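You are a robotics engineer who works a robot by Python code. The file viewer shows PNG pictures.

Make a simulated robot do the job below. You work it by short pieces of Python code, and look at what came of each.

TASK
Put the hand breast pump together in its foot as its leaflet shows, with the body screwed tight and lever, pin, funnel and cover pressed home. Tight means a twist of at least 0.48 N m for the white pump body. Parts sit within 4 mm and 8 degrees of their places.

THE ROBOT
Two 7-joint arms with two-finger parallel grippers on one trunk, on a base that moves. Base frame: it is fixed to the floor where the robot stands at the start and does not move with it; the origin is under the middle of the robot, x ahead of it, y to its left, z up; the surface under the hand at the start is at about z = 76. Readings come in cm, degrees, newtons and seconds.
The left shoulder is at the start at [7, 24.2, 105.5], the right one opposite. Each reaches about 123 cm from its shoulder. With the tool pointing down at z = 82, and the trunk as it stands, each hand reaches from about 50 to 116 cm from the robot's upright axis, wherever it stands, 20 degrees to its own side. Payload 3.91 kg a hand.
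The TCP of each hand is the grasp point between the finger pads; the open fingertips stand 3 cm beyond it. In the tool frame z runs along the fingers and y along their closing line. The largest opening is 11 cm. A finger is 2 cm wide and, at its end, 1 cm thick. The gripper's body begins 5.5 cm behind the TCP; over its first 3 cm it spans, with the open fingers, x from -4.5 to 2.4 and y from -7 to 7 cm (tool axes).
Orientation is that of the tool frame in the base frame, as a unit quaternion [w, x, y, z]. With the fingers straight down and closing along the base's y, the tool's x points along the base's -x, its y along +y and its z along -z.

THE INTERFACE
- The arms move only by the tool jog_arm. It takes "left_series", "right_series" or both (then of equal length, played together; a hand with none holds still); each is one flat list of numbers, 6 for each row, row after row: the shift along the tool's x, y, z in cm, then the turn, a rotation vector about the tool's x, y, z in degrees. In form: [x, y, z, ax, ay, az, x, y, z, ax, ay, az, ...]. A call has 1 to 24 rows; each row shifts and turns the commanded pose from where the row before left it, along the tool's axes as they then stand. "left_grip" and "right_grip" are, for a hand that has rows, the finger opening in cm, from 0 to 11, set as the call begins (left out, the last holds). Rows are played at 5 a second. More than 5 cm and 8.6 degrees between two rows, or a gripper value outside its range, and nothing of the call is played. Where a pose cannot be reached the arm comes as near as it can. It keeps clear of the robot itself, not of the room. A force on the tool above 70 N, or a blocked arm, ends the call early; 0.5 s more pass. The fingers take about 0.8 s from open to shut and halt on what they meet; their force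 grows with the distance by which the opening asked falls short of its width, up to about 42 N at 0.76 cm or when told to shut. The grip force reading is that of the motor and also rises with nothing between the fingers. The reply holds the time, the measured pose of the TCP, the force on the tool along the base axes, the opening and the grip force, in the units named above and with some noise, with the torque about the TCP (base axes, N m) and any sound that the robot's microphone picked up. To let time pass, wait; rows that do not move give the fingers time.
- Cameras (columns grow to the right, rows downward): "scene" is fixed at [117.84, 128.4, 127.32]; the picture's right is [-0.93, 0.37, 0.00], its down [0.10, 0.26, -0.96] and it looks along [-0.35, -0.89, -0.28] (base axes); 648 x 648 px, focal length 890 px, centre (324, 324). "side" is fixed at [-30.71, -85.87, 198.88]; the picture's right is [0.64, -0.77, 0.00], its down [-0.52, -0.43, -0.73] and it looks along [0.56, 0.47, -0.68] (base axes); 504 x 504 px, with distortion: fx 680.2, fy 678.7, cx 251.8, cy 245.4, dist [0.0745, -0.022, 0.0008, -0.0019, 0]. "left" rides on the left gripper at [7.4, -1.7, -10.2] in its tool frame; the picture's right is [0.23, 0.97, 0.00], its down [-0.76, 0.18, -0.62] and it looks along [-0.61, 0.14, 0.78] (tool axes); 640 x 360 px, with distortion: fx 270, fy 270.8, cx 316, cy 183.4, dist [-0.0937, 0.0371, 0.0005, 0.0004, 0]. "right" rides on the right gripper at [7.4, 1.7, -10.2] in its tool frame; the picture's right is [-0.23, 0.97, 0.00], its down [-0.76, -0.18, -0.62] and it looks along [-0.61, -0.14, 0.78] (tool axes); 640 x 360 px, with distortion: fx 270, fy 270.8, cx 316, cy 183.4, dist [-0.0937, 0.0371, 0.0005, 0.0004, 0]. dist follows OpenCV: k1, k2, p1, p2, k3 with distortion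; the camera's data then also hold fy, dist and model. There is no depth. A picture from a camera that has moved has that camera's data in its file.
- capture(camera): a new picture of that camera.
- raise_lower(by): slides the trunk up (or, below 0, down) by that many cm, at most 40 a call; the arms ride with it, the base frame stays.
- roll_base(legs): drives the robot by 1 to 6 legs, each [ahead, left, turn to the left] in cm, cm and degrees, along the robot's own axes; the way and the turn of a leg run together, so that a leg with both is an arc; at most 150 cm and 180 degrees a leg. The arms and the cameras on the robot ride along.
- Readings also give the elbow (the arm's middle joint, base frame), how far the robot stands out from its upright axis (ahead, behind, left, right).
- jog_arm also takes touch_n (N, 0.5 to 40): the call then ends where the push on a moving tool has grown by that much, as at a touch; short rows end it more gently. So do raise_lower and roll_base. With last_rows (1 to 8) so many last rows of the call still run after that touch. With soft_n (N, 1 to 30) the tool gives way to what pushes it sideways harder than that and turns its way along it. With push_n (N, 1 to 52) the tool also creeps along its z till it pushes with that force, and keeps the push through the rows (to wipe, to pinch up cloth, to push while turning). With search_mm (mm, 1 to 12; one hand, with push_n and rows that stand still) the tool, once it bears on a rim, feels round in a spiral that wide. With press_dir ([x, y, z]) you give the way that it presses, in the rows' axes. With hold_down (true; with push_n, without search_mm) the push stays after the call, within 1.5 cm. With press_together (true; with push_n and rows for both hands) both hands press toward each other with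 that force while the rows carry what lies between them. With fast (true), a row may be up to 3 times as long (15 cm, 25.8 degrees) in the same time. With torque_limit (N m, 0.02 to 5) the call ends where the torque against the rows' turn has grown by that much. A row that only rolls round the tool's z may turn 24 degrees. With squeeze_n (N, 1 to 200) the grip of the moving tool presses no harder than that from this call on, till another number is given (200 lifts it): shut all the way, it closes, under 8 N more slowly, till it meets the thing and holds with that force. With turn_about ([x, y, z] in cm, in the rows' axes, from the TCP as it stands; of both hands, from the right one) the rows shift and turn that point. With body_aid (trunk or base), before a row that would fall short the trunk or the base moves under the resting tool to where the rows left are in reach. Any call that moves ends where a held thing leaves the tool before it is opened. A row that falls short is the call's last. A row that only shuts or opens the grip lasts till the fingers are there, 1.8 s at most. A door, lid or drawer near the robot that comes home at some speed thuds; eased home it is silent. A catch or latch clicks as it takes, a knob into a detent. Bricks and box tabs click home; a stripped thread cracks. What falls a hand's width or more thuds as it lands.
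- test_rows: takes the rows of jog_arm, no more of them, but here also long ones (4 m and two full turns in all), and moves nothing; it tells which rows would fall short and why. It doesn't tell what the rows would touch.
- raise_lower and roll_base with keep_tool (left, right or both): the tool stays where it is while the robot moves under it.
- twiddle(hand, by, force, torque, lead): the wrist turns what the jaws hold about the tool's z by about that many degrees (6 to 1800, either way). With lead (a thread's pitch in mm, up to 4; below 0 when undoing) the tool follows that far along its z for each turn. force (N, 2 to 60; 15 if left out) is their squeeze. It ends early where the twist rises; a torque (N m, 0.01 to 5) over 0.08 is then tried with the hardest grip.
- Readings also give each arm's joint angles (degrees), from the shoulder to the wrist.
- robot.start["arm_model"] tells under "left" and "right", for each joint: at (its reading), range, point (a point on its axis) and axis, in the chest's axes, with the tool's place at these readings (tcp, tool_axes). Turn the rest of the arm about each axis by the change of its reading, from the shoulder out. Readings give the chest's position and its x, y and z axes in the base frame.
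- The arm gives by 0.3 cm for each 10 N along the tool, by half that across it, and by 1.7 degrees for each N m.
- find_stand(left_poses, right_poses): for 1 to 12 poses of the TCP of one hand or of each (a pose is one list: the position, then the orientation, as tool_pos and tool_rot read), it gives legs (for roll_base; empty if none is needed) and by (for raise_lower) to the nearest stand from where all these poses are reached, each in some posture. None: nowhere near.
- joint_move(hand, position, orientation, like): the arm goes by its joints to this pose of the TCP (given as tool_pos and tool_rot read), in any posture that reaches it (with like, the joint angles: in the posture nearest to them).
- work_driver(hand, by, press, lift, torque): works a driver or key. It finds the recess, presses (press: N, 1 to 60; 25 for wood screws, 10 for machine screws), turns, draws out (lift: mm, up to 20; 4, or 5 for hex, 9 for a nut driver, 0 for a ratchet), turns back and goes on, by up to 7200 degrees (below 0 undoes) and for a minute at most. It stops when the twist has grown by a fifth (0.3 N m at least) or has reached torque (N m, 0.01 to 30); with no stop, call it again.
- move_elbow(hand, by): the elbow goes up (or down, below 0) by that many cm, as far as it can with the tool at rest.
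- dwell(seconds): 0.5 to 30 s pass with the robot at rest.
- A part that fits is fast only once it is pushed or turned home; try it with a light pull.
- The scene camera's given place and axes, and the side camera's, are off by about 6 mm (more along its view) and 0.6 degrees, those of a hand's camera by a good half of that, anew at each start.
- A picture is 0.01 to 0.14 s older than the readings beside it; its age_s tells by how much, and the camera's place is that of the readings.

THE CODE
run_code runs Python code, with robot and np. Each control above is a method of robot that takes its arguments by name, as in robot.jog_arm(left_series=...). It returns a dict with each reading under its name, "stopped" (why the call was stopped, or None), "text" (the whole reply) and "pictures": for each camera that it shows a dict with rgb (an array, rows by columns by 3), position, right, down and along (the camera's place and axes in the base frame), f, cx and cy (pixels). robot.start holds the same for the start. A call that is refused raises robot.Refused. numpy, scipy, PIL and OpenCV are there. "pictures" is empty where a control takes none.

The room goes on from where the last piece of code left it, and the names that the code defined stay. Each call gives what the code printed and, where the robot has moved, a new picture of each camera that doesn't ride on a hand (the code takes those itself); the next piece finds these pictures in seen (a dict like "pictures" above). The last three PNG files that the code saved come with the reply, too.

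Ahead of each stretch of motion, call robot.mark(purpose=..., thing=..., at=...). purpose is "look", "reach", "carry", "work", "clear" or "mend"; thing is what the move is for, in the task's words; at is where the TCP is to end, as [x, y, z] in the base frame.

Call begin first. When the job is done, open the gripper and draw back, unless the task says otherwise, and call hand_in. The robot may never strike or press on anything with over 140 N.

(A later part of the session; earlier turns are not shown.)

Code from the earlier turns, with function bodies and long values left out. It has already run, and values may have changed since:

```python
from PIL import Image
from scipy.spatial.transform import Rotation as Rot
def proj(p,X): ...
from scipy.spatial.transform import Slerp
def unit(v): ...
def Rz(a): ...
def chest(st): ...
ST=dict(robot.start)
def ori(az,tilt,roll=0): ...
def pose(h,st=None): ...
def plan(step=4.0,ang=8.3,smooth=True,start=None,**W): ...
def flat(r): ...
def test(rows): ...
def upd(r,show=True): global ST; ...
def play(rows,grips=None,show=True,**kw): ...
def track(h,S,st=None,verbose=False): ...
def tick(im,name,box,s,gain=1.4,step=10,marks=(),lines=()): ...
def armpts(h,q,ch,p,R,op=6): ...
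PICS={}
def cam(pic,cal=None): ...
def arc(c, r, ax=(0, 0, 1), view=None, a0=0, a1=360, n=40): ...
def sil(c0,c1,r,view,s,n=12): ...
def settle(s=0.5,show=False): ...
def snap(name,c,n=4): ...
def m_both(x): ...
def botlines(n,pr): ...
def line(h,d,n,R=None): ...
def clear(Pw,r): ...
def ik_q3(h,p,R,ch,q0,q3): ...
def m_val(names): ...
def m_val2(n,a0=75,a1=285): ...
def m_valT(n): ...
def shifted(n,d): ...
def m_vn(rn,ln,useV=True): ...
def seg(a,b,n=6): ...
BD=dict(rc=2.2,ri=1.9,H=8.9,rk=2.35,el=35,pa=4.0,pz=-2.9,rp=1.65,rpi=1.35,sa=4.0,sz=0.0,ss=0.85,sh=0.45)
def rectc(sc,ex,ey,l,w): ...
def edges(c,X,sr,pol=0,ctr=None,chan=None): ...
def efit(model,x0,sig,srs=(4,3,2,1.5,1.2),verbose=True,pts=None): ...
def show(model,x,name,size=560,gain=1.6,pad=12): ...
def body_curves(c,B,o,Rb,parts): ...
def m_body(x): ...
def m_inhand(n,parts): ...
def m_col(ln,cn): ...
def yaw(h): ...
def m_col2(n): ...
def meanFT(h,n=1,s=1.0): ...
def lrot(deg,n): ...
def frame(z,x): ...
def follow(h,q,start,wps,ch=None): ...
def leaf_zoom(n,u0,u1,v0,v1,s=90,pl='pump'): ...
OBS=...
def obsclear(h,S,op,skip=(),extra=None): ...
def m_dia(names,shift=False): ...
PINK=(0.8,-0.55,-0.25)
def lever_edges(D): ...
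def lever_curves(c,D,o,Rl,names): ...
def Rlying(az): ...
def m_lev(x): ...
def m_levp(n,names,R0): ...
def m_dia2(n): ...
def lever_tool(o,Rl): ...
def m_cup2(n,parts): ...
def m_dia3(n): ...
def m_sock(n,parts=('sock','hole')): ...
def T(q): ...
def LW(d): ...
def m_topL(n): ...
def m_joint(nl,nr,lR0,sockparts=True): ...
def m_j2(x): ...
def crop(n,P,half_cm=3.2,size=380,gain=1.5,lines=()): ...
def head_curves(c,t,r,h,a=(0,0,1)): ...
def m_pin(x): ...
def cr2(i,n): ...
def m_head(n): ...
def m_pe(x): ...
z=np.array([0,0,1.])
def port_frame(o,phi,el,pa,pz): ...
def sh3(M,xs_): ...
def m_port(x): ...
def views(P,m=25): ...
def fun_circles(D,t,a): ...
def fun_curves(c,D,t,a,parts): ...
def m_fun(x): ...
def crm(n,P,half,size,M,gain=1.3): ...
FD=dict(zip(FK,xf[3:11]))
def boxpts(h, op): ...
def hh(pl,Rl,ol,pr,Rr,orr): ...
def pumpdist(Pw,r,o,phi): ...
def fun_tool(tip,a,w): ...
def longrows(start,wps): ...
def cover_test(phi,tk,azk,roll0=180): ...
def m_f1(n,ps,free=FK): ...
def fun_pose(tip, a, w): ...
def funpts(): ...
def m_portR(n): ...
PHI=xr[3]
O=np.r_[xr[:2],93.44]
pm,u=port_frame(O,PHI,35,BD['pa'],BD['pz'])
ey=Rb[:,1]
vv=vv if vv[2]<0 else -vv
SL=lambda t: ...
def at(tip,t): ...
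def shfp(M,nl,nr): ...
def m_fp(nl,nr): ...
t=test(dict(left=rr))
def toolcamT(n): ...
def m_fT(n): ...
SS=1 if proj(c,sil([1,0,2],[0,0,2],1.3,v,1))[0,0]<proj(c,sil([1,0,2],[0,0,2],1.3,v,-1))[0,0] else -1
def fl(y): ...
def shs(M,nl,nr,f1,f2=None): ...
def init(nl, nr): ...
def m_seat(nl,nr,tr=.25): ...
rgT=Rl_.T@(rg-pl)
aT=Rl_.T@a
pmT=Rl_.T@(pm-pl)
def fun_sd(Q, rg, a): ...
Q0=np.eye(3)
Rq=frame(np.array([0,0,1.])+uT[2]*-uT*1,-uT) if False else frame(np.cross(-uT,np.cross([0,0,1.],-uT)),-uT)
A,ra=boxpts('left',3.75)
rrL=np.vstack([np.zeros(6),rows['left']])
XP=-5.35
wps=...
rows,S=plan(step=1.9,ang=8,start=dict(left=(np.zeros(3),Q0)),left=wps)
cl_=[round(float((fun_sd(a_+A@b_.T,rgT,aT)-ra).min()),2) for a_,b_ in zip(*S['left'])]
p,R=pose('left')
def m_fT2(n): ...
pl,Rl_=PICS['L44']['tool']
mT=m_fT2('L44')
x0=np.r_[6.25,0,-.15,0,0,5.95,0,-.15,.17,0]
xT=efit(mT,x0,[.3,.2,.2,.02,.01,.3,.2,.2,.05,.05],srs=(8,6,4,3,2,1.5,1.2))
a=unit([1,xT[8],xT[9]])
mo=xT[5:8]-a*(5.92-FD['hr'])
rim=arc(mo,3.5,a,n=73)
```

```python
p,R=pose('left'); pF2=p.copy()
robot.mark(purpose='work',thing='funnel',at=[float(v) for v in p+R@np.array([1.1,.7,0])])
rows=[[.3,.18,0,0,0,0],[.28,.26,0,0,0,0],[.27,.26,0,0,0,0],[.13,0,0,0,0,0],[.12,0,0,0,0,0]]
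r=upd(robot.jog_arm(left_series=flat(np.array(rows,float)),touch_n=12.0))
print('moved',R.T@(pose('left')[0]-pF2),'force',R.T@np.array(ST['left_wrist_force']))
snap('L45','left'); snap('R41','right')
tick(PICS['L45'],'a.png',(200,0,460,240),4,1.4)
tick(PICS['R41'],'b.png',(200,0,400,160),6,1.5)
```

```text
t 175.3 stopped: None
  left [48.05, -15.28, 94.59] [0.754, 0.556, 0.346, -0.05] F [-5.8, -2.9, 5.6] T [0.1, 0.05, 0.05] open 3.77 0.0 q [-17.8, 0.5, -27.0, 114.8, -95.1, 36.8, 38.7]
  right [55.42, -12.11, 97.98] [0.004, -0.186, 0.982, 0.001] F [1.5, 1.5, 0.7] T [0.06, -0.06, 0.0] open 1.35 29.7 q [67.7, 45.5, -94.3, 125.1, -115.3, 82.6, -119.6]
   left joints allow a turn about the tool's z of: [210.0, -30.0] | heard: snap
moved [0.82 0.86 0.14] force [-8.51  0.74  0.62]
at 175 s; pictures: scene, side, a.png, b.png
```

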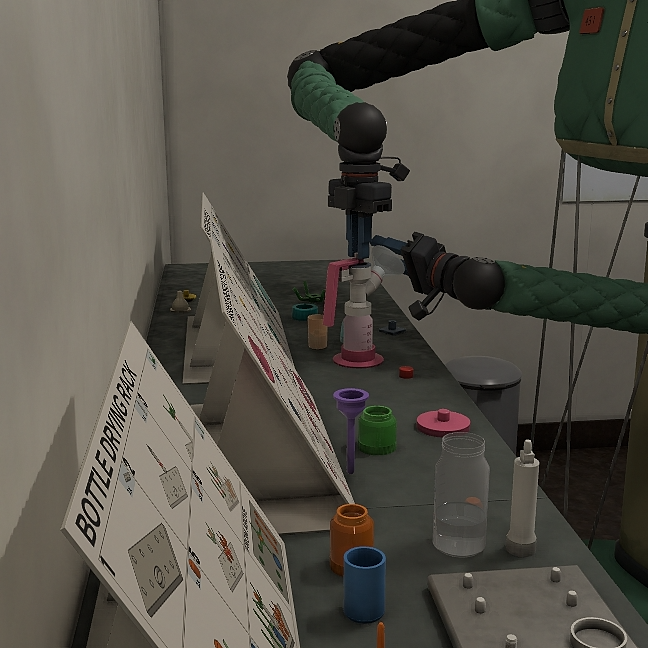

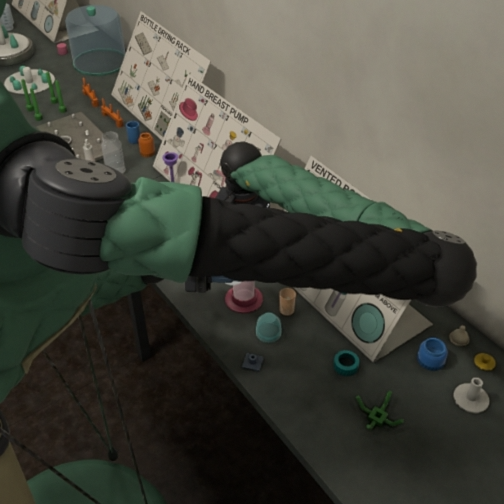

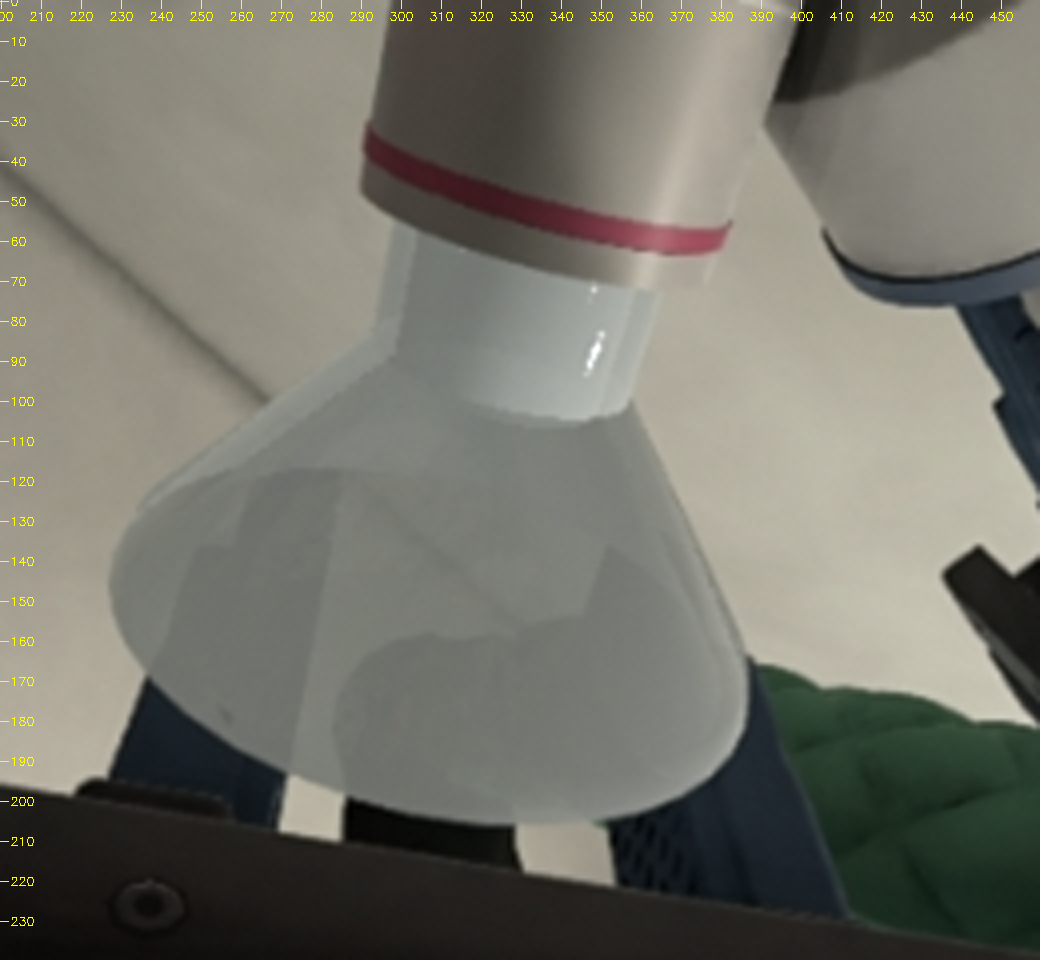

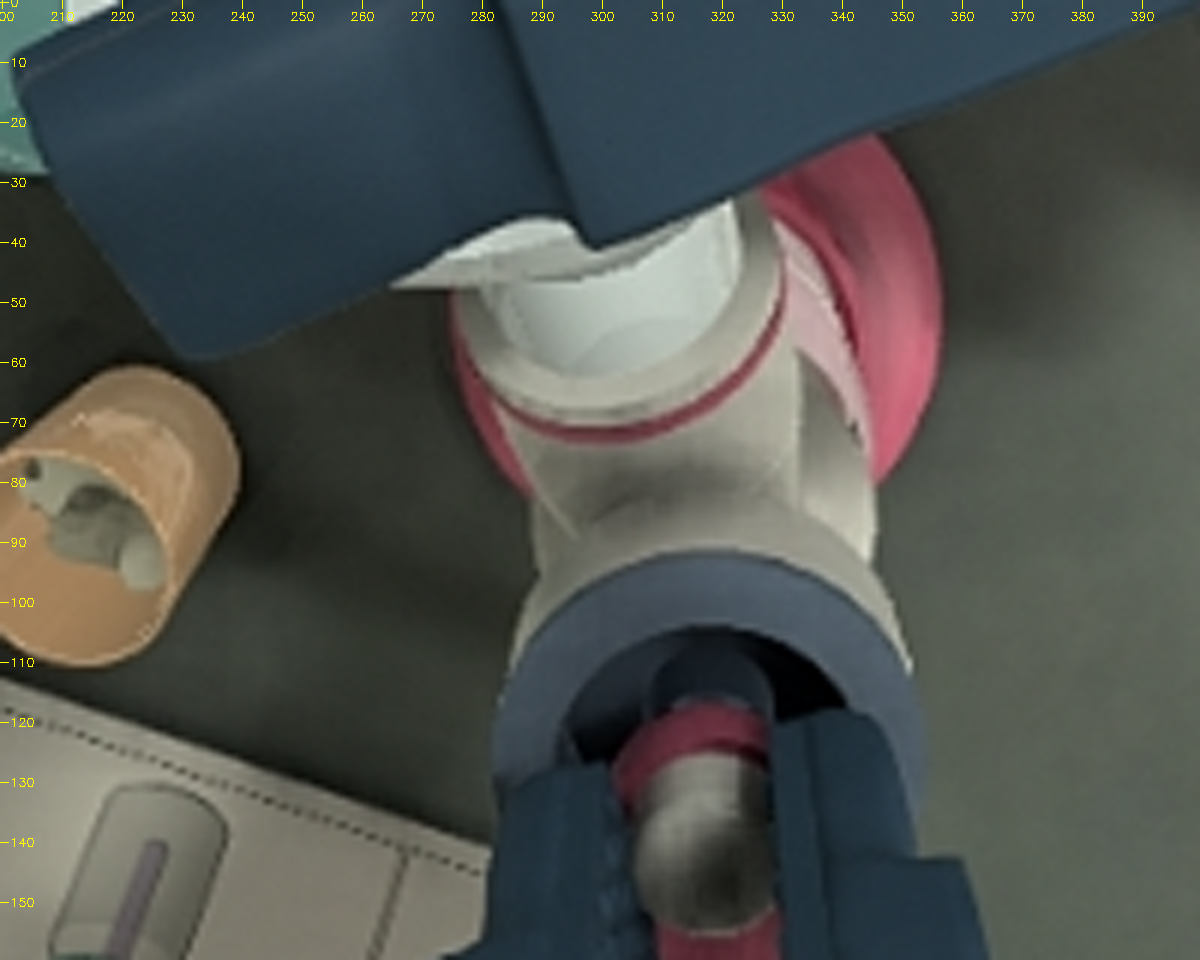

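```python
KD=dict(r=3.97,h=1.0,rk=.92,hk=1.6)
def cov_curves(c,D,t,a,parts):
    # t: centre of the knob's top, a: axis (knob side)
    v=c['position']; a=unit(a); f=t-a*D['hk']; b=f-a*D['h']; out=[]
    for k in parts:
        ar=None
        if isinstance(k,tuple): k,*ar=k
        if k=='top': out+=[(arc(f,D['r'],a,v,*(ar or (100,260)),30),1,f,PINK)]
        if k=='bot': out+=[(arc(b,D['r'],a,v,*(ar or (-75,75)),30),1,b,PINK)]
        if k=='knob': out+=[(arc(t,D['rk'],a,v,*(ar or (0,360)),20),0)]
        if k=='kfoot': out+=[(arc(f,D['rk'],a,v,*(ar or (-60,60)),12),0)]
    return [(c,)+m for m in out]
K0=np.array([56.2,20.5,78.0]); NK=['L2','R19','R31','C0']
A_=[crm(n,K0,5.2,420,cov_curves(cam(n),KD,np.array([56.2,20.5,78.65]),z,['top','bot','knob','kfoot'])) for n in NK]
Image.fromarray(np.vstack([np.hstack(A_[:2]),np.hstack(A_[2:])])).save('a.png')
prH=np.r_[O[:2],94.55]
q0=np.array(ST['left_joint angles']); KT=np.array([56.2,20.5,78.65])
def cover_try(phi,tk,azk,ga,sw=None):
    pm2,u2=port_frame(O,phi,35,BD['pa'],BD['pz']); kt=pm2+6.2*u2
    Rk=ori(azk,tk,180); pk=KT-[0,0,.7]-2.1*Rk[:,2]
    ey2=Rz(phi)[:,1]; v2=np.cross(ey2,u2); v2=v2 if v2[2]<0 else -v2
    h2=np.cos(np.radians(ga))*(-v2)+np.sin(np.radians(ga))*ey2
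    Rc_=frame(u2,h2)@frame(z,Rz(azk)[:,0]).T; Rp=Rc_@Rk; pp=kt+Rc_@(pk-KT)
    p,R=pose('left'); W_=[(p-9*R[:,2],R),(pk+[0,0,8],Rk),(pk,Rk),(pk+[0,0,14],Rk),(pp+4*u2,Rp),(pp,Rp)]
    q,e,el=follow('left',q0,pose('left'),W_)
    print(phi,tk,azk,ga,'z',np.round(Rp[:,2],2),'rot',round(np.degrees(Rot.from_matrix(R.T@Rk).magnitude())),round(np.degrees(Rot.from_matrix(Rk.T@Rp).magnitude())),np.round(q),round(e,1),np.round(el),'hh',hh(pp,Rp,2.5,prH,ori(phi-180,0),4.3)[0])
for phi in (176,150,125,105):
    for ga in (0,60): cover_try(phi,0,-20 if ga==0 else -20,ga)
```

```text
176 0 -20 0 z [ 0.82 -0.06 -0.57] rot 122 57 [  81.   -0. -132.  126. -162.  105.  138.] 0.0 [ 60.  21. 130.] hh 2.7
176 0 -20 60 z [ 0.82 -0.06 -0.57] rot 122 69 [  81.   -0. -132.  126. -162.  105.   78.] 0.0 [ 60.  21. 130.] hh 1.1
150 0 -20 0 z [ 0.71 -0.41 -0.57] rot 122 56 [ 100.  -11. -147.  132. -164.   83.  146.] 4.7 [ 59.  12. 148.] hh 2.7
150 0 -20 60 z [ 0.71 -0.41 -0.57] rot 122 87 [ 100.  -11. -147.  132. -164.   83.   86.] 4.7 [ 59.  12. 148.] hh 1.1
125 0 -20 0 z [ 0.47 -0.67 -0.57] rot 122 64 [  10.   34.  -52.  130. -160.   52.   11.] 0.0 [17. 52. 95.] hh 2.7
125 0 -20 60 z [ 0.47 -0.67 -0.57] rot 122 106 [  18.   38.  -62.  130. -163.   49.  -39.] 0.0 [22. 55. 99.] hh 1.1
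105 0 -20 0 z [ 0.21 -0.79 -0.57] rot 122 76 [  18.   38.  -52.  124. -127.   48.  -18.] 0.0 [23. 55. 99.] hh 2.7
105 0 -20 60 z [ 0.21 -0.79 -0.57] rot 122 123 [  35.   45.  -73.  124. -131.   35.  -63.] 0.0 [ 31.  60. 108.] hh 1.1
at 175 s; pictures: a.png
```

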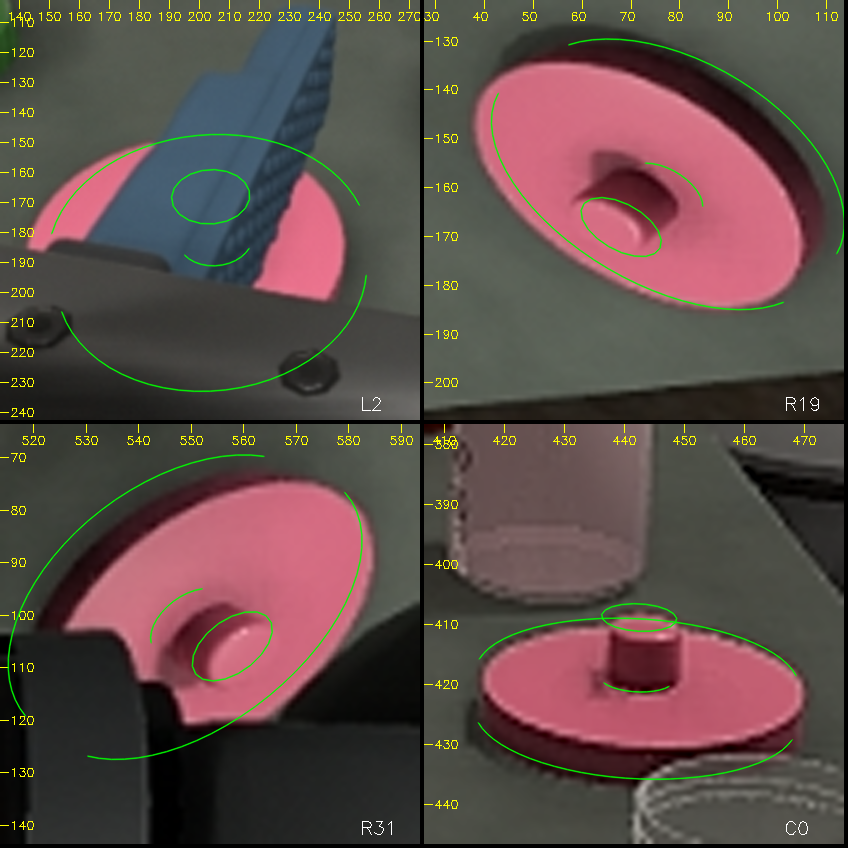

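```python
KK=['r','h','rk','hk']
VK=[('R19',['top','bot',('knob',100,260),'kfoot']),('R31',[('top',100,170),('bot',-10,75),('knob',100,260),'kfoot']),('L2',[('top',-150,-100),('top',85,140)]),('R17',['top','bot'])]
def m_cov(x):
    D=dict(zip(KK,x[2:6])); t=np.r_[x[:2],76+x[3]+x[5]]; out=[]
    for i,(n,ps) in enumerate(VK): out+=cov_curves(shifted(n,x[6+3*i:9+3*i]),D,t,z,ps)
    return out
xk=efit(m_cov,np.r_[56.45,21.05,3.9,.95,.9,1.45,np.zeros(12)],[.3,.3,.1,.1,.1,.2]+[.1]*12,srs=(5,4,3,2,1.5,1.2))
M=m_cov(xk); A_=[crm(n,K0+[.2,.5,0],5.2,420,M) for n,_ in VK]
Image.fromarray(np.vstack([np.hstack(A_[:2]),np.hstack(A_[2:])])).save('a.png')
KD=dict(zip(KK,xk[2:6])); KT=np.r_[xk[:2],76+xk[3]+xk[5]]; OBS['cover']=(KT[0],KT[1],4,78.5); OBS.pop('funnel',None)
TK=62; ZK=2.1
def cov_tool(top,a,w):
    zt=-np.cos(np.radians(TK))*a+np.sin(np.radians(TK))*unit(w); R=frame(zt,a)
    hc=0.15+(3-ZK)*np.cos(np.radians(TK))+np.sin(np.radians(TK))     # height of the crossing over the disc
    return top-(KD['hk']-hc)*a-ZK*zt,R
pk,Rk=cov_tool(KT,z,Rz(-40)[:,0]); print(KT,pk,obsclear('left',{'left':([pk],[Rk])},4,('cover',)))
p,R=pose('left'); kt=pm+(5.92-FD['hr']+.25+KD['hk'])*u
for be in (-20,0,20,40):
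    w=np.cos(np.radians(be))*ey+np.sin(np.radians(be))*vv; pp,Rp=cov_tool(kt,u,w)
    W_=[(p-9*R[:,2],R),(pk+[0,0,8],Rk),(pk,Rk),(pk+[0,0,14],Rk),(pp+3*u,Rp),(pp,Rp)]
    q,e,el=follow('left',q0,pose('left'),W_); A,ra=boxpts('left',3)
    print(be,'z',np.round(Rp[:,2],2),'rot',round(np.degrees(Rot.from_matrix(R.T@Rk).magnitude())),round(np.degrees(Rot.from_matrix(Rk.T@Rp).magnitude())),np.round(q),round(e,1),np.round(el),hh(pp,Rp,3,*pose('right'),1.35),min(pumpdist(pp+A@Rp.T,ra,O,PHI).values()),robot.test_rows(left_series=flat(longrows(pose('left'),W_)))['text'][:200])
```

```text
fit [56.36, 21.09, 3.87, 1.06, 0.77, 1.49, 0.0, 0.06, -0.01, -0.02, -0.04, 0.01, -0.01, 0.03, -0.05, 0.04, -0.06, -0.04] med px 0.08
[56.36 21.09 78.55] [54.94 22.28 79.5 ] {'counter': (1.2, 0)}
-20 z [ 0.82 -0.57 -0.02] rot 126 56 [ -28.   -3.  -32.  120. -152.   13.  -95.] 0.0 [-15.  19.  92.] (5.9, [-1.0, -2.5, 3.0], [1.0, 0.7, 2.2]) 4.7 every row is in reach
0 z [ 0.68 -0.68 -0.27] rot 126 61 [ -23.   -2.  -32.  125. -161.   37.  -91.] 0.0 [-12.  21.  90.] (5.3, [2.4, -6.6, -5.5], [8.2, 1.9, -11.2]) 4.7 every row is in reach
20 z [ 0.5  -0.69 -0.52] rot 126 72 [ -18.   -3.  -32.  128. -164.   61.  -95.] 0.0 [-6. 20. 88.] (2.8, [2.4, -6.6, -6.7], [8.2, 1.9, -11.2]) 4.8 every row is in reach
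40 z [ 0.3  -0.61 -0.73] rot 126 86 [  17.   22.  -60.  127. -158.   72.  -60.] 0.0 [24. 41. 92.] (-0.2, [2.4, -6.6, -10.3], [8.2, 1.9, -11.2]) 5.1 every row is in reach
at 175 s; pictures: scene, side, a.png
```

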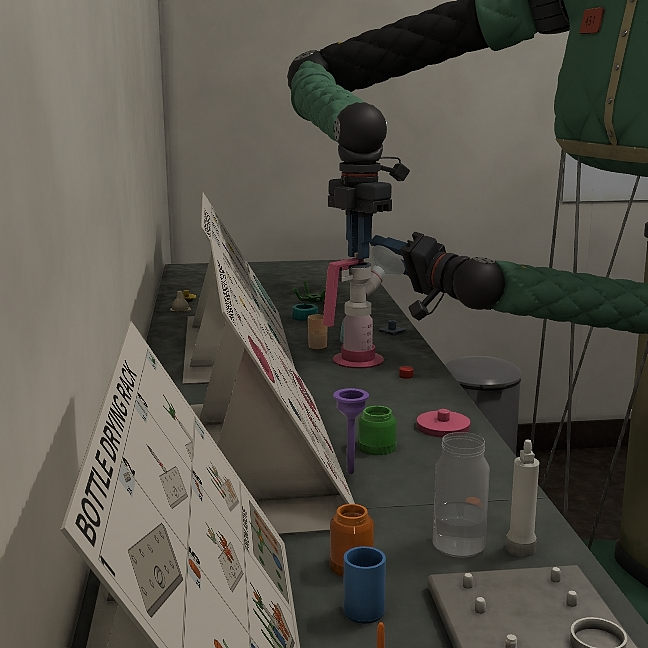

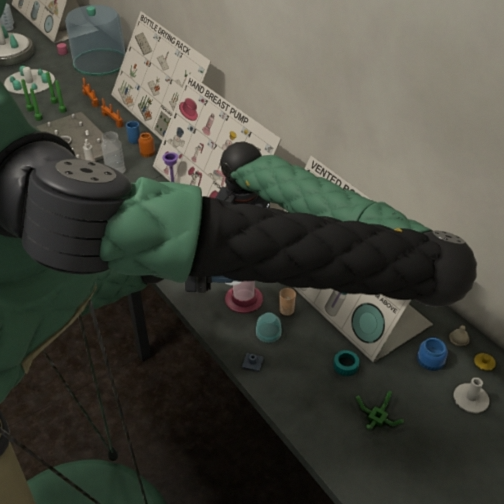

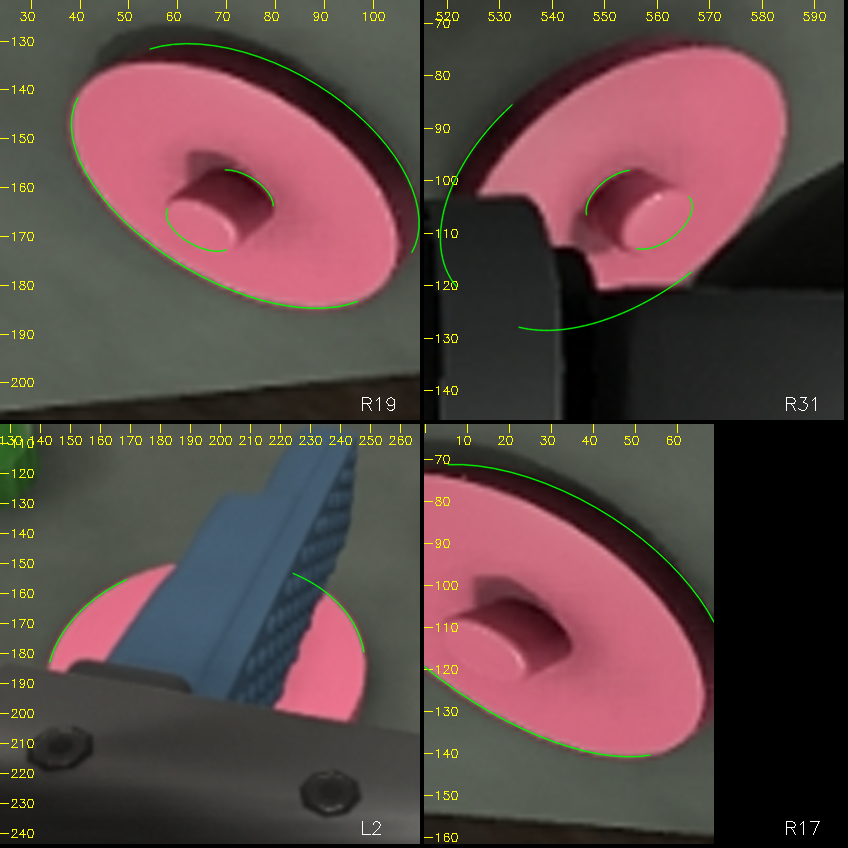

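```python
TK=70; ZK=2.15
pk,Rk=cov_tool(KT,z,Rz(-45)[:,0]); print(KT,pk,obsclear('left',{'left':([pk],[Rk])},4,('cover',)))
q,e,el=follow('left',q0,pose('left'),[(p-9*R[:,2],R),(pk+[0,0,8],Rk),(pk,Rk)]); print(np.round(q),np.round(el)); Pw,r_=armpts('left',q,chest(ST),pk,Rk,4); print('lowest',(Pw[:,2]-r_).min())
for be in (-20,-10,0,10):
    w=np.cos(np.radians(be))*ey+np.sin(np.radians(be))*vv; pp,Rp=cov_tool(kt,u,w)
    W_=[(p-9*R[:,2],R),(pk+[0,0,8],Rk),(pk,Rk),(pk+[0,0,14],Rk),(pp+3*u,Rp),(pp,Rp)]
    q,e,el=follow('left',q0,pose('left'),W_); A,ra=boxpts('left',3)
    print(be,'z',np.round(Rp[:,2],2),'rot',round(np.degrees(Rot.from_matrix(R.T@Rk).magnitude())),round(np.degrees(Rot.from_matrix(Rk.T@Rp).magnitude())),np.round(q),round(e,1),np.round(el),hh(pp,Rp,3,*pose('right'),1.35)[0],robot.test_rows(left_series=flat(longrows(pose('left'),W_)))['text'][:200])
p,R=pose('left'); rgW=pm.copy(); aW=-u
SL=lambda t:Slerp([0,1],Rot.from_matrix([R,Rk]))([t]).as_matrix()[0]
ph=pk+[0,0,3.6]-0.8*Rk[:,2]
st=(p-1.0*R[:,0],R)
wl=[(p-1.6*R[:,0]-4.5*R[:,2],SL(.06)),(p-1.6*R[:,0]-9.5*R[:,2]+[1,0,0],SL(.2)),(np.array([50,10,91.]),SL(.65)),(ph+[-.5,-.8,2.5],SL(.95)),(ph,Rk)]
rows,S=plan(step=3.5,ang=8.4,start=dict(left=st),left=wl)
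rrL=np.vstack([[-1.0,0,0,0,0,0],rows['left']]); print(test(dict(left=rrL)))
A,ra=boxpts('left',3.75); tr=track('left',S)
for (a_,b_),t_ in zip(zip(*S['left']),tr):
    Q=a_+A@b_.T; print(np.round(a_,1),round(float((fun_sd(Q,rgW,aW)-ra).min()),1),min(pumpdist(Q,ra,O,PHI).values()),hh(a_,b_,3.75,*pose('right'),1.35)[0],np.round(t_[0]))
print(obsclear('left',S,3.75,('pump',)))
```

```text
[56.36 21.09 78.55] [54.93 22.52 79.17] {'counter': (0.9, 0)}
[-18.  32. -14. 109. -97.  26. -64.] [-4. 52. 96.]
lowest 76.86012588236989
-20 z [ 0.76 -0.65  0.07] rot 126 55 [ -20.    7.  -38.  119. -147.    6.  -90.] 0.0 [-9. 28. 89.] 5.9 every row is in reach
-10 z [ 0.69 -0.72 -0.06] rot 126 56 [ -19.    7.  -36.  122. -150.   19.  -89.] 0.0 [-8. 29. 89.] 5.9 every row is in reach
0 z [ 0.61 -0.77 -0.2 ] rot 126 59 [ -16.    9.  -37.  124. -154.   31.  -85.] 0.0 [-5. 31. 88.] 5.2 every row is in reach
10 z [ 0.52 -0.79 -0.33] rot 126 64 [ -11.   12.  -40.  126. -156.   42.  -80.] 0.0 [ 0. 34. 88.] 3.7 every row is in reach
17 rows: every row is in reach
[ 47.3 -15.6  95.2] 0.8 5.0 5.0 [-18.   0. -27. 115. -96.  36.  40.]
[ 45.4 -12.8  94.9] 1.0 5.6 6.0 [-20.   3. -27. 118. -97.  37.  36.]
[ 44.3 -10.4  94.6] 0.5 6.3 6.6 [-21.   7. -26. 120. -98.  38.  32.]
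[43.7 -8.4 94.3] 1.3 7.1 7.3 [ -21.    9.  -26.  122. -100.   38.   28.]
[43.9 -6.1 93.9] 3.3 7.6 7.7 [ -20.   12.  -25.  123. -101.   38.   23.]
[44.9 -3.7 93.5] 5.2 8.0 8.1 [ -20.   15.  -24.  123. -102.   39.   19.]
[45.8 -1.2 93. ] 7.1 9.0 8.8 [ -19.   18.  -23.  124. -103.   39.   15.]
[46.7  1.3 92.6] 9.2 10.3 10.1 [ -18.   20.  -22.  124. -104.   39.   10.]
[47.7  3.8 92.1] 11.4 11.9 11.7 [ -18.   23.  -21.  124. -105.   38.    5.]
[48.6  6.3 91.7] 13.8 13.7 13.4 [ -17.   25.  -20.  124. -106.   37.    0.]
[49.5  8.7 91.2] 16.3 15.6 15.2 [ -17.   28.  -19.  124. -107.   36.   -5.]
[50.4 11.3 90.4] 19.0 17.7 17.4 [ -17.   30.  -18.  123. -107.   35.  -11.]
[51.2 13.9 89.3] 21.7 19.7 20.0 [ -17.   33.  -18.  122. -107.   33.  -18.]
[52.1 16.5 88.1] 24.4 22.1 22.8 [ -17.   35.  -17.  120. -106.   30.  -26.]
[52.9 19.1 87. ] 27.0 24.5 25.6 [ -17.   37.  -17.  119. -105.   27.  -34.]
[53.7 21.6 85.7] 29.7 26.9 28.5 [ -17.   39.  -17.  117. -103.   24.  -42.]
[54.4 23.  83. ] 31.7 28.2 31.4 [ -17.   40.  -19.  114. -101.   20.  -53.]
{'cover': (2.6, 16)}
at 175 s; pictures: scene, side
```

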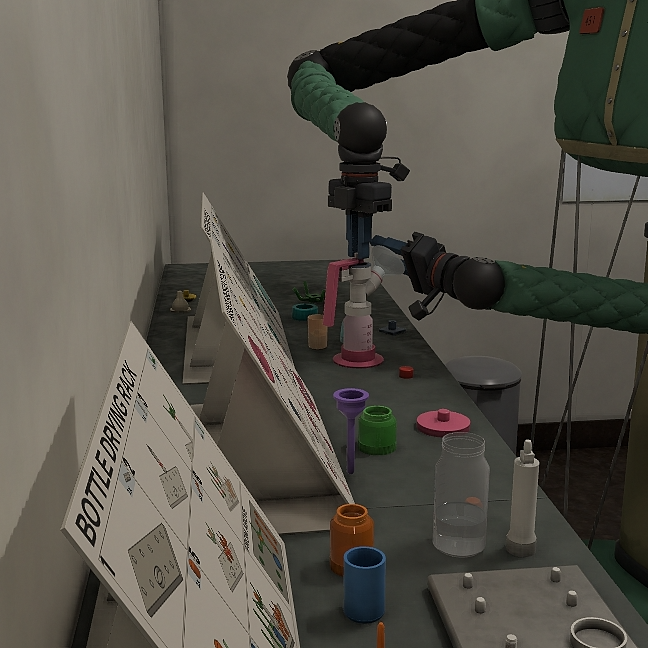

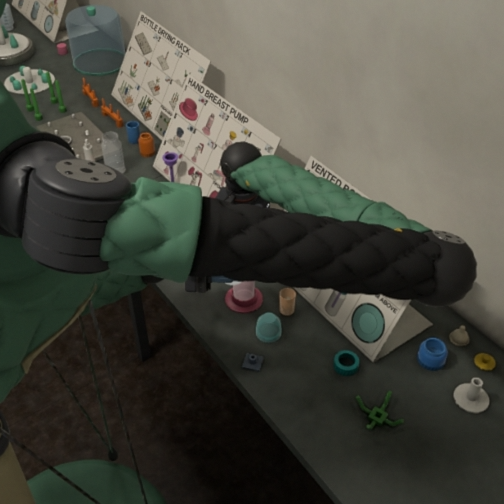

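```python
st=(p-1.5*R[:,0],R)
wl=[(p-2.3*R[:,0]-4.8*R[:,2],SL(.04)),(p-2.0*R[:,0]-9.8*R[:,2]+[1,0,0],SL(.18)),(np.array([50,10,91.]),SL(.65)),(ph+[-.5,-.8,2.5],SL(.95)),(ph,Rk)]
rows,S=plan(step=3.5,ang=8.4,start=dict(left=st),left=wl)
rrL=np.vstack([[-1.5,0,0,0,0,0],rows['left']]); t=test(dict(left=rrL)); print(t,[round(float((fun_sd(a_+A@b_.T,rgW,aW)-ra).min()),1) for a_,b_ in zip(*S['left'])][:6])
assert 'every row' in t
robot.mark(purpose='reach',thing='cover',at=[float(v) for v in pk])
r=play(dict(left=rrL))
snap('L46','left'); snap('R42','right')
tick(PICS['L46'],'a.png',(200,70,440,250),4,1.4)
tick(PICS['R42'],'b.png',(180,0,400,160),5,1.5)
```

```text
17 rows: every row is in reach [1.3, 1.7, 1.3, 1.7, 3.6, 5.5]
t 179.7 stopped: None
  left [54.55, 23.28, 82.76] [0.218, 0.757, -0.314, 0.53] F [0.8, 0.0, 0.0] T [0.0, -0.04, 0.01] open 3.77 0.1 q [-17.8, 39.1, -17.3, 114.3, -100.8, 20.4, -54.5]
  right [55.48, -11.88, 97.97] [0.002, -0.186, 0.982, 0.0] F [-0.7, 0.3, 0.6] T [-0.01, 0.01, 0.01] open 1.35 29.7 q [67.6, 45.7, -94.4, 125.2, -115.3, 82.6, -119.7]
   left joints allow a turn about the tool's z of: [190.0, -240.0]
at 180 s; pictures: scene, side, a.png, b.png
```

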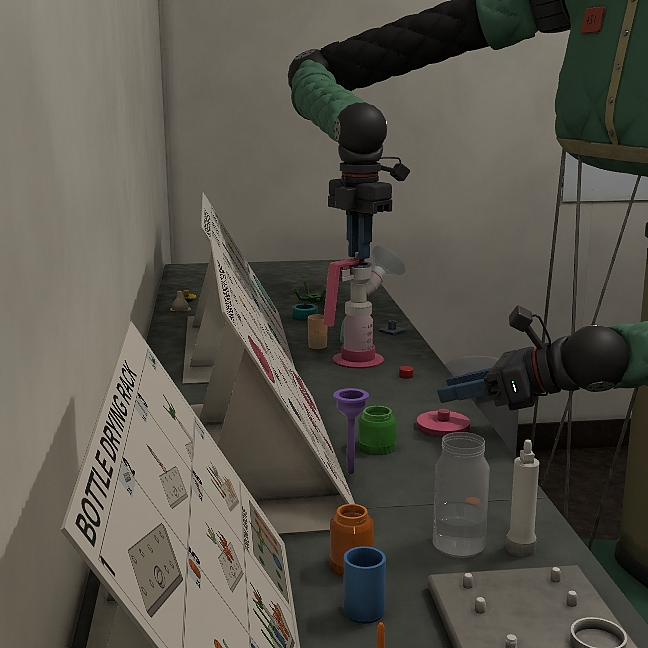

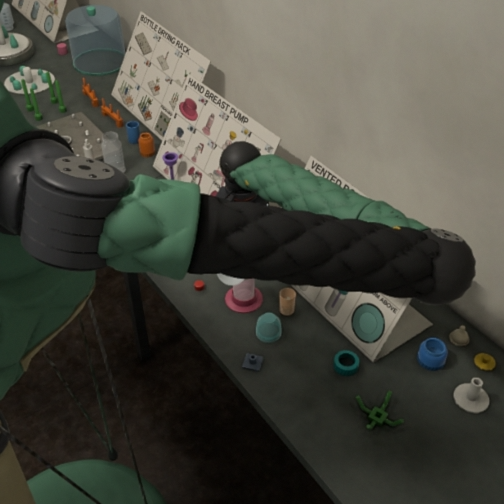

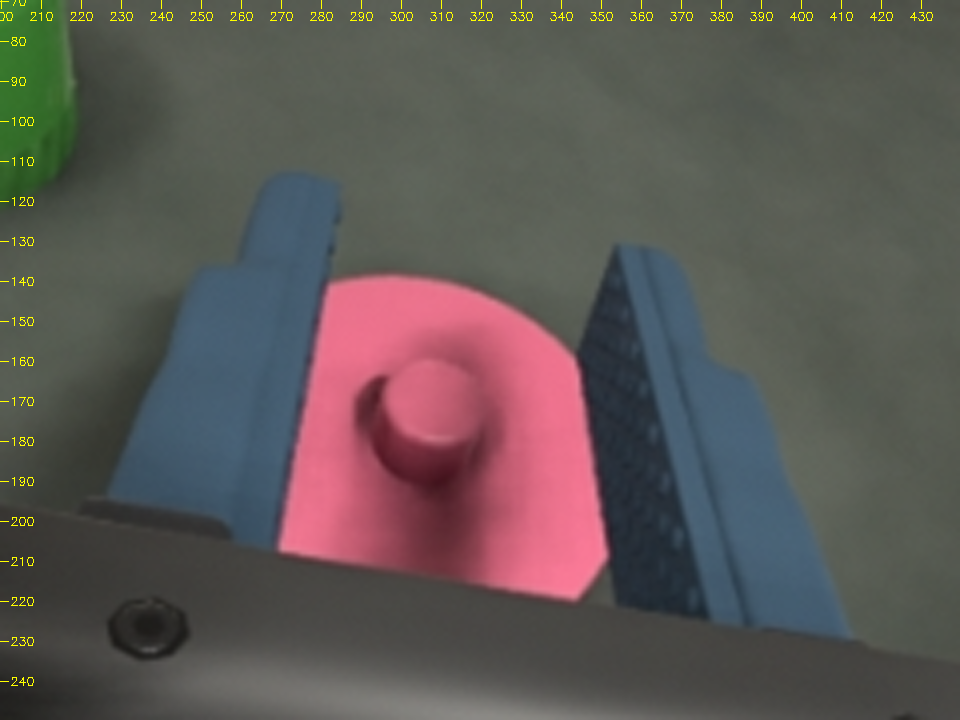

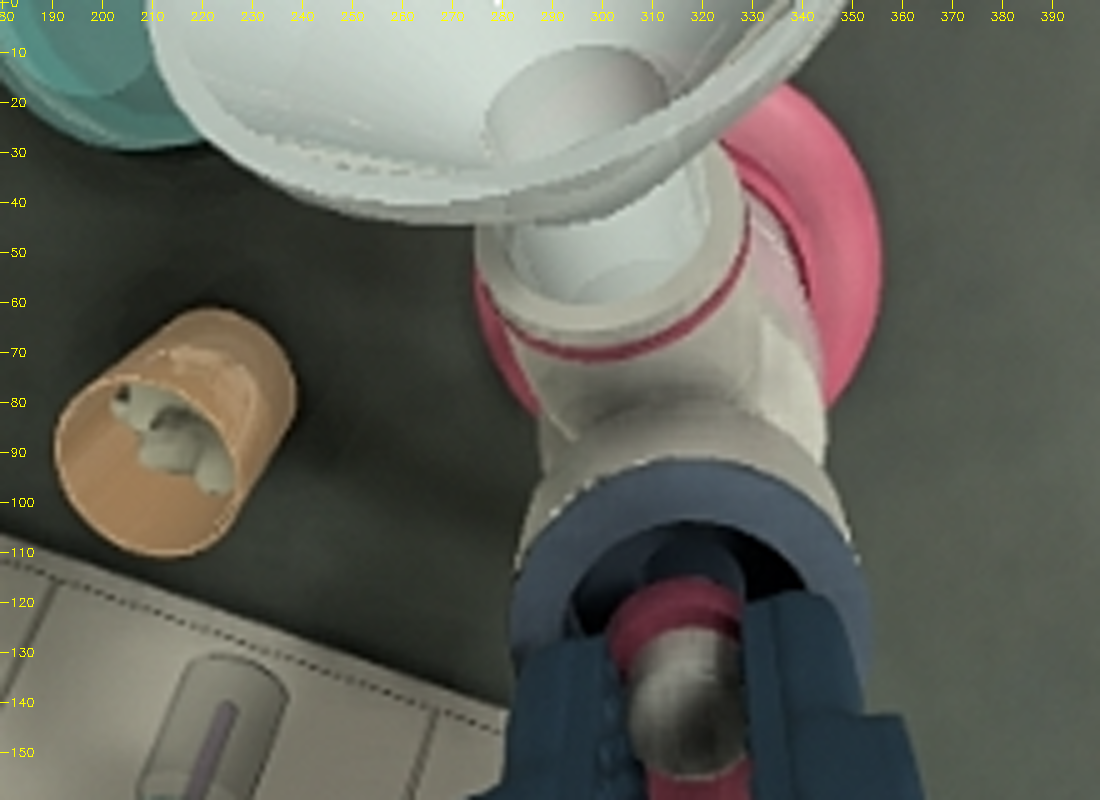

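```python
def m_c1(n,ps):
    def m(x):
        D=dict(KD); D['rk'],D['hk']=x[5:7]; t=x[:3]+unit([x[3],x[4],1])*D['hk']     # x: centre of the disc's top face
        c=cam(n); a=unit([x[3],x[4],1]); v=c['position']; f=x[:3]; out=[]
        for k,a0,a1 in ps:
            if k=='top': out.append((c,arc(f,D['r'],a,v,a0,a1,20),1,f,PINK))
            if k=='ktop': out.append((c,arc(t,D['rk'],a,v,a0,a1,14),0))
            if k=='kfoot': out.append((c,arc(f,D['rk'],a,v,a0,a1,12),-1,f))
        return out
    return m
mc=m_c1('L46',[('top',140,205),('top',55,64),('ktop',-60,60),('ktop',120,240),('kfoot',-70,60)])
x0=np.r_[KT-[0,0,KD['hk']],0,0,.8,1.49]
xc=efit(mc,x0,[.3,.3,.04,.003,.003,.05,.1],srs=(5,4,3,2,1.5,1.2))
tick(PICS['L46'],'a.png',(260,125,370,230),9,1.3,lines=[proj(m[0],m[1]) for m in mc(xc)])
print(PICS['L46']['tool'][0])
```

```text
fit [56.36, 21.19, 77.05, 0.0, -0.0, 0.85, 1.43] med px 0.18
[54.53 23.3  82.77]
at 180 s; pictures: a.png
```

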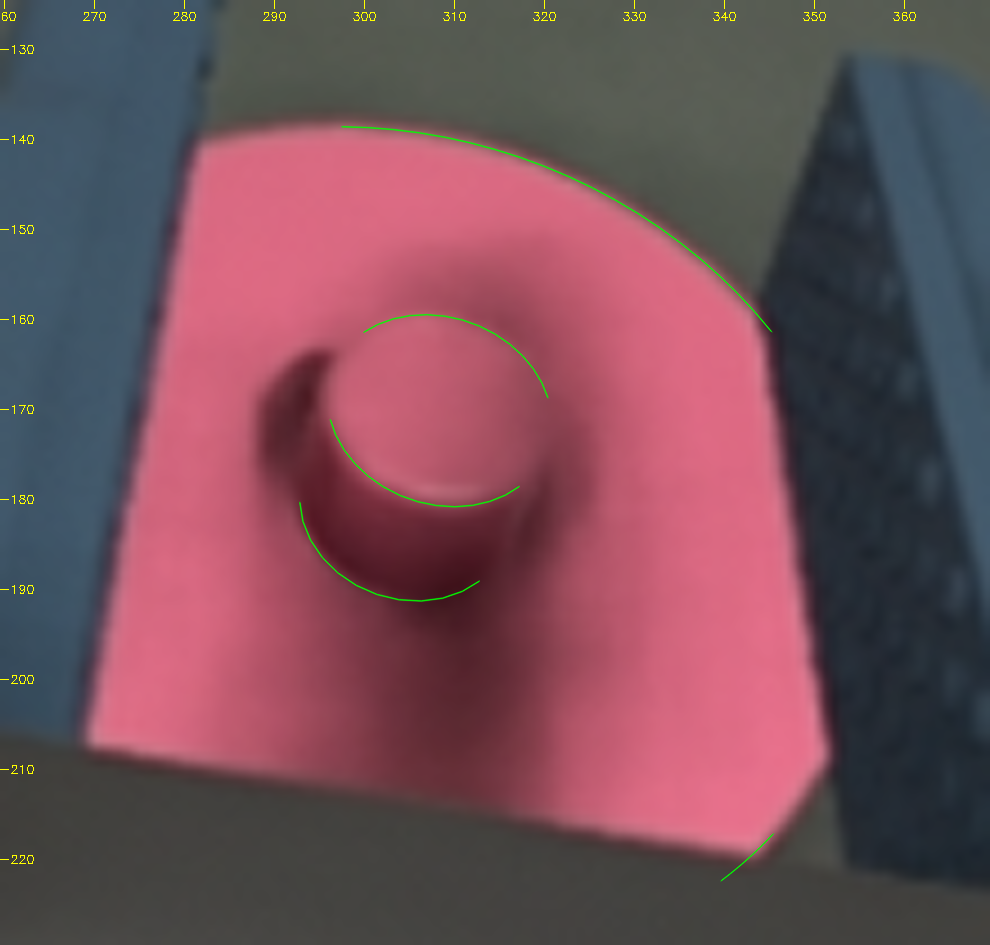

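```python
KD['rk']=.85; KD['hk']=1.46; KT=xc[:3]+[0,0,KD['hk']]
pk,Rk=cov_tool(KT,z,Rz(-45)[:,0]); d=pk+[0,0,.12]-PICS['L46']['tool'][0]; p,R=pose('left'); print(d)
rows=[np.r_[R.T@(d*[.6,.6,.42]),0,0,0],np.r_[R.T@(d*[.4,.4,.36]),0,0,0],np.r_[R.T@(d*[0,0,.22]),0,0,0]]
r=upd(robot.jog_arm(left_series=flat(rows),left_grip=2.8))
snap('L47','left'); p,R=PICS['L47']['tool']
mc=m_c1('L47',[('top',165,200),('ktop',-60,60),('ktop',120,240),('kfoot',-70,50)])
xc2=efit(mc,np.r_[xc[:5],.85,1.44],[.2,.2,.15,.003,.003,.005,.02],srs=(5,4,3,2,1.5,1.2))
tick(PICS['L47'],'a.png',(220,80,420,230),5,1.3,lines=[proj(m[0],m[1]) for m in mc(xc2)])
print('disc centre in tool',R.T@(xc2[:3]-p),'wanted',Rk.T@(xc[:3]-pk),'corner over disc',(p+R@[-1,0,3]-xc2[:3])[2])
```

```text
[ 0.4  -0.68 -3.49]
t 181.3 stopped: None
  left [55.03, 22.51, 79.24] [0.22, 0.757, -0.313, 0.529] F [0.1, -0.7, 0.3] T [0.04, 0.03, 0.03] open 2.9 0.0 q [-16.4, 37.5, -19.5, 110.0, -95.2, 19.3, -61.9]
  right [55.49, -11.9, 97.96] [0.002, -0.186, 0.982, 0.0] F [-0.9, -0.6, -0.6] T [-0.02, 0.01, 0.01] open 1.35 29.7 q [67.6, 45.7, -94.4, 125.2, -115.3, 82.6, -119.7]
   left joints allow a turn about the tool's z of: [190.0, -240.0]
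fit [56.43, 21.08, 76.93, 0.0, -0.0, 0.85, 1.43] med px 0.11
disc centre in tool [-1.43 -0.01  2.7 ] wanted [-1.3   0.    2.62] corner over disc 0.2989718057813775
at 181 s; pictures: scene, side, a.png
```

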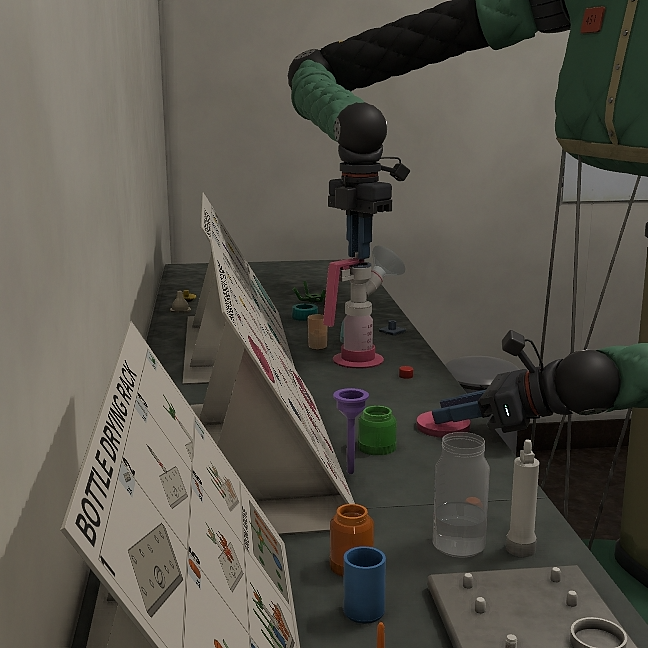

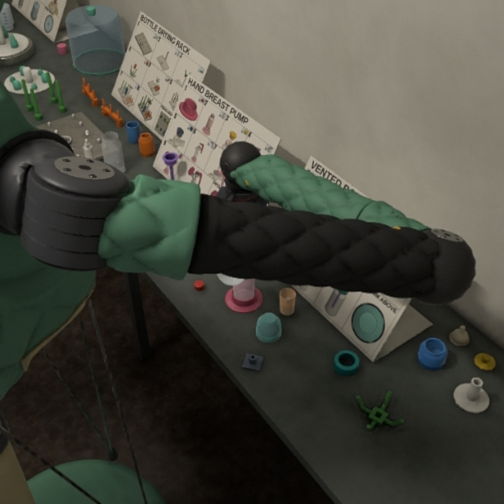

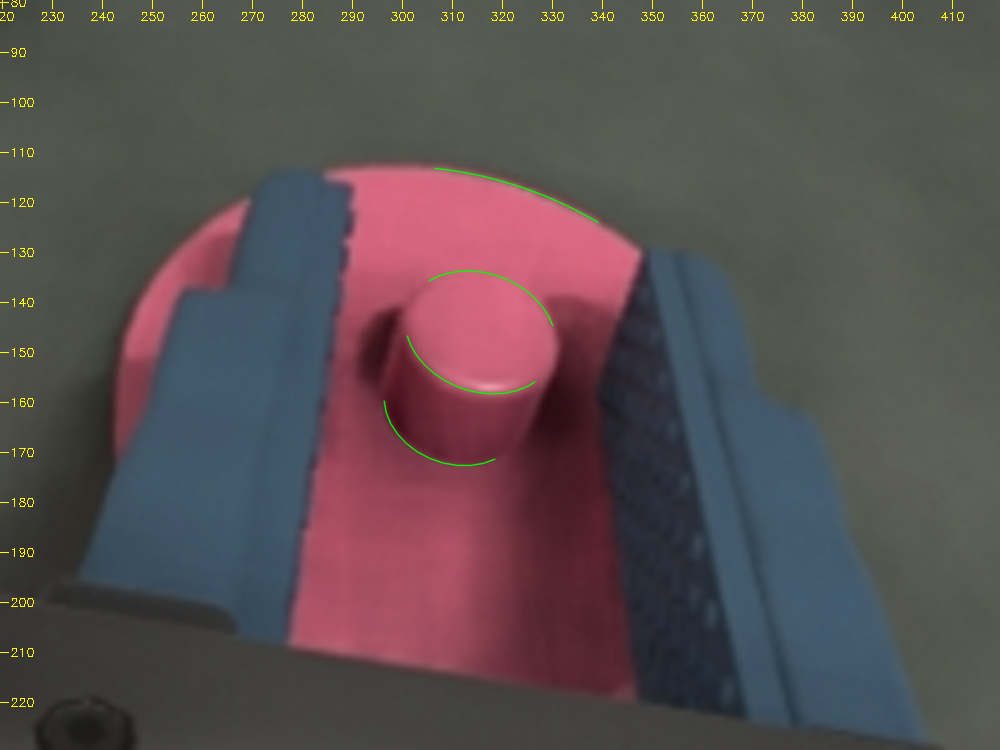

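```python
r=upd(robot.jog_arm(left_series=flat([np.r_[-0.03,0,0.12,0,0,0],np.zeros(6)]),left_grip=0.0,squeeze_n=35))
if ST['left_gripper_force']<28: settle(0.5,True)
snap('L48','left'); snap('R43','right'); p,R=PICS['L48']['tool']
def m_c2(n):
    def m(x):
        c=cam(n); v=c['position']; a=unit([x[3],x[4],1]); f=x[:3]; t=f+a*1.44
        return [(c,arc(f,KD['r'],a,v,a0,a1,16),1,f,PINK) for a0,a1 in ARCS]+[(c,arc(t,.85,a,v,-45,70,12),0),(c,arc(t,.85,a,v,120,225,12),0)]
    return m
ARCS=[(172,200),(215,275),(95,140)]
mc=m_c2('L48'); xc3=efit(mc,xc2[:5],[.2,.2,.15,.005,.005],srs=(4,3,2,1.5,1.2))
tick(PICS['L48'],'a.png',(220,80,420,230),5,1.3,lines=[proj(m[0],m[1]) for m in mc(xc3)])
print('disc centre in tool',R.T@(xc3[:3]-p))
# the funnel's mouth as the right camera sees it
def m_mouth(n):
    def m(x):
        c=cam(n); v=c['position']; q=x[:3]; u2=unit(u+x[3]*ey+x[4]*vv); mo=q+u2*(5.92-FD['hr'])
        return [(c,arc(mo,3.58,u2,v,-85,32,40),1,mo),(c,arc(q-.25*u2,1.66,u2,v,-60,55,20),1,q,PINK),(c,arc(q+.25*u2,1.3,u2,v,-60,55,16),1,q+.25*u2)]
    return m
mm=m_mouth('R43'); xm=efit(mm,np.r_[pm+[.2,.25,.3],0,0],[.3,.3,.3,.02,.02],srs=(5,4,3,2,1.5,1.2))
tick(PICS['R43'],'b.png',(200,0,370,130),6,1.4,lines=[proj(m[0],m[1]) for m in mm(xm)]); print(pm,PICS['R43']['tool'][0])
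```

```text
t 182.7 stopped: None
  left [55.02, 22.61, 79.29] [0.219, 0.758, -0.312, 0.529] F [0.3, -0.8, 1.4] T [-0.08, -0.03, -0.01] open 1.63 30.7 q [-16.3, 37.5, -19.6, 110.0, -95.5, 19.4, -61.5]
  right [55.48, -11.9, 97.96] [0.002, -0.186, 0.982, 0.001] F [-0.3, -0.2, -1.2] T [0.0, -0.02, 0.0] open 1.35 30.6 q [67.6, 45.7, -94.4, 125.2, -115.3, 82.6, -119.7]
   left joints allow a turn about the tool's z of: [190.0, -240.0]
fit [56.29, 21.28, 77.1, 0.0, -0.01] med px 0.11
disc centre in tool [-1.35 -0.03  2.54]
fit [51.59, -13.44, 90.83, -0.01, 0.0] med px 0.16
[ 51.33 -13.71  90.75] [ 55.39 -11.91  97.97]
at 183 s; pictures: scene, side, a.png, b.png
```

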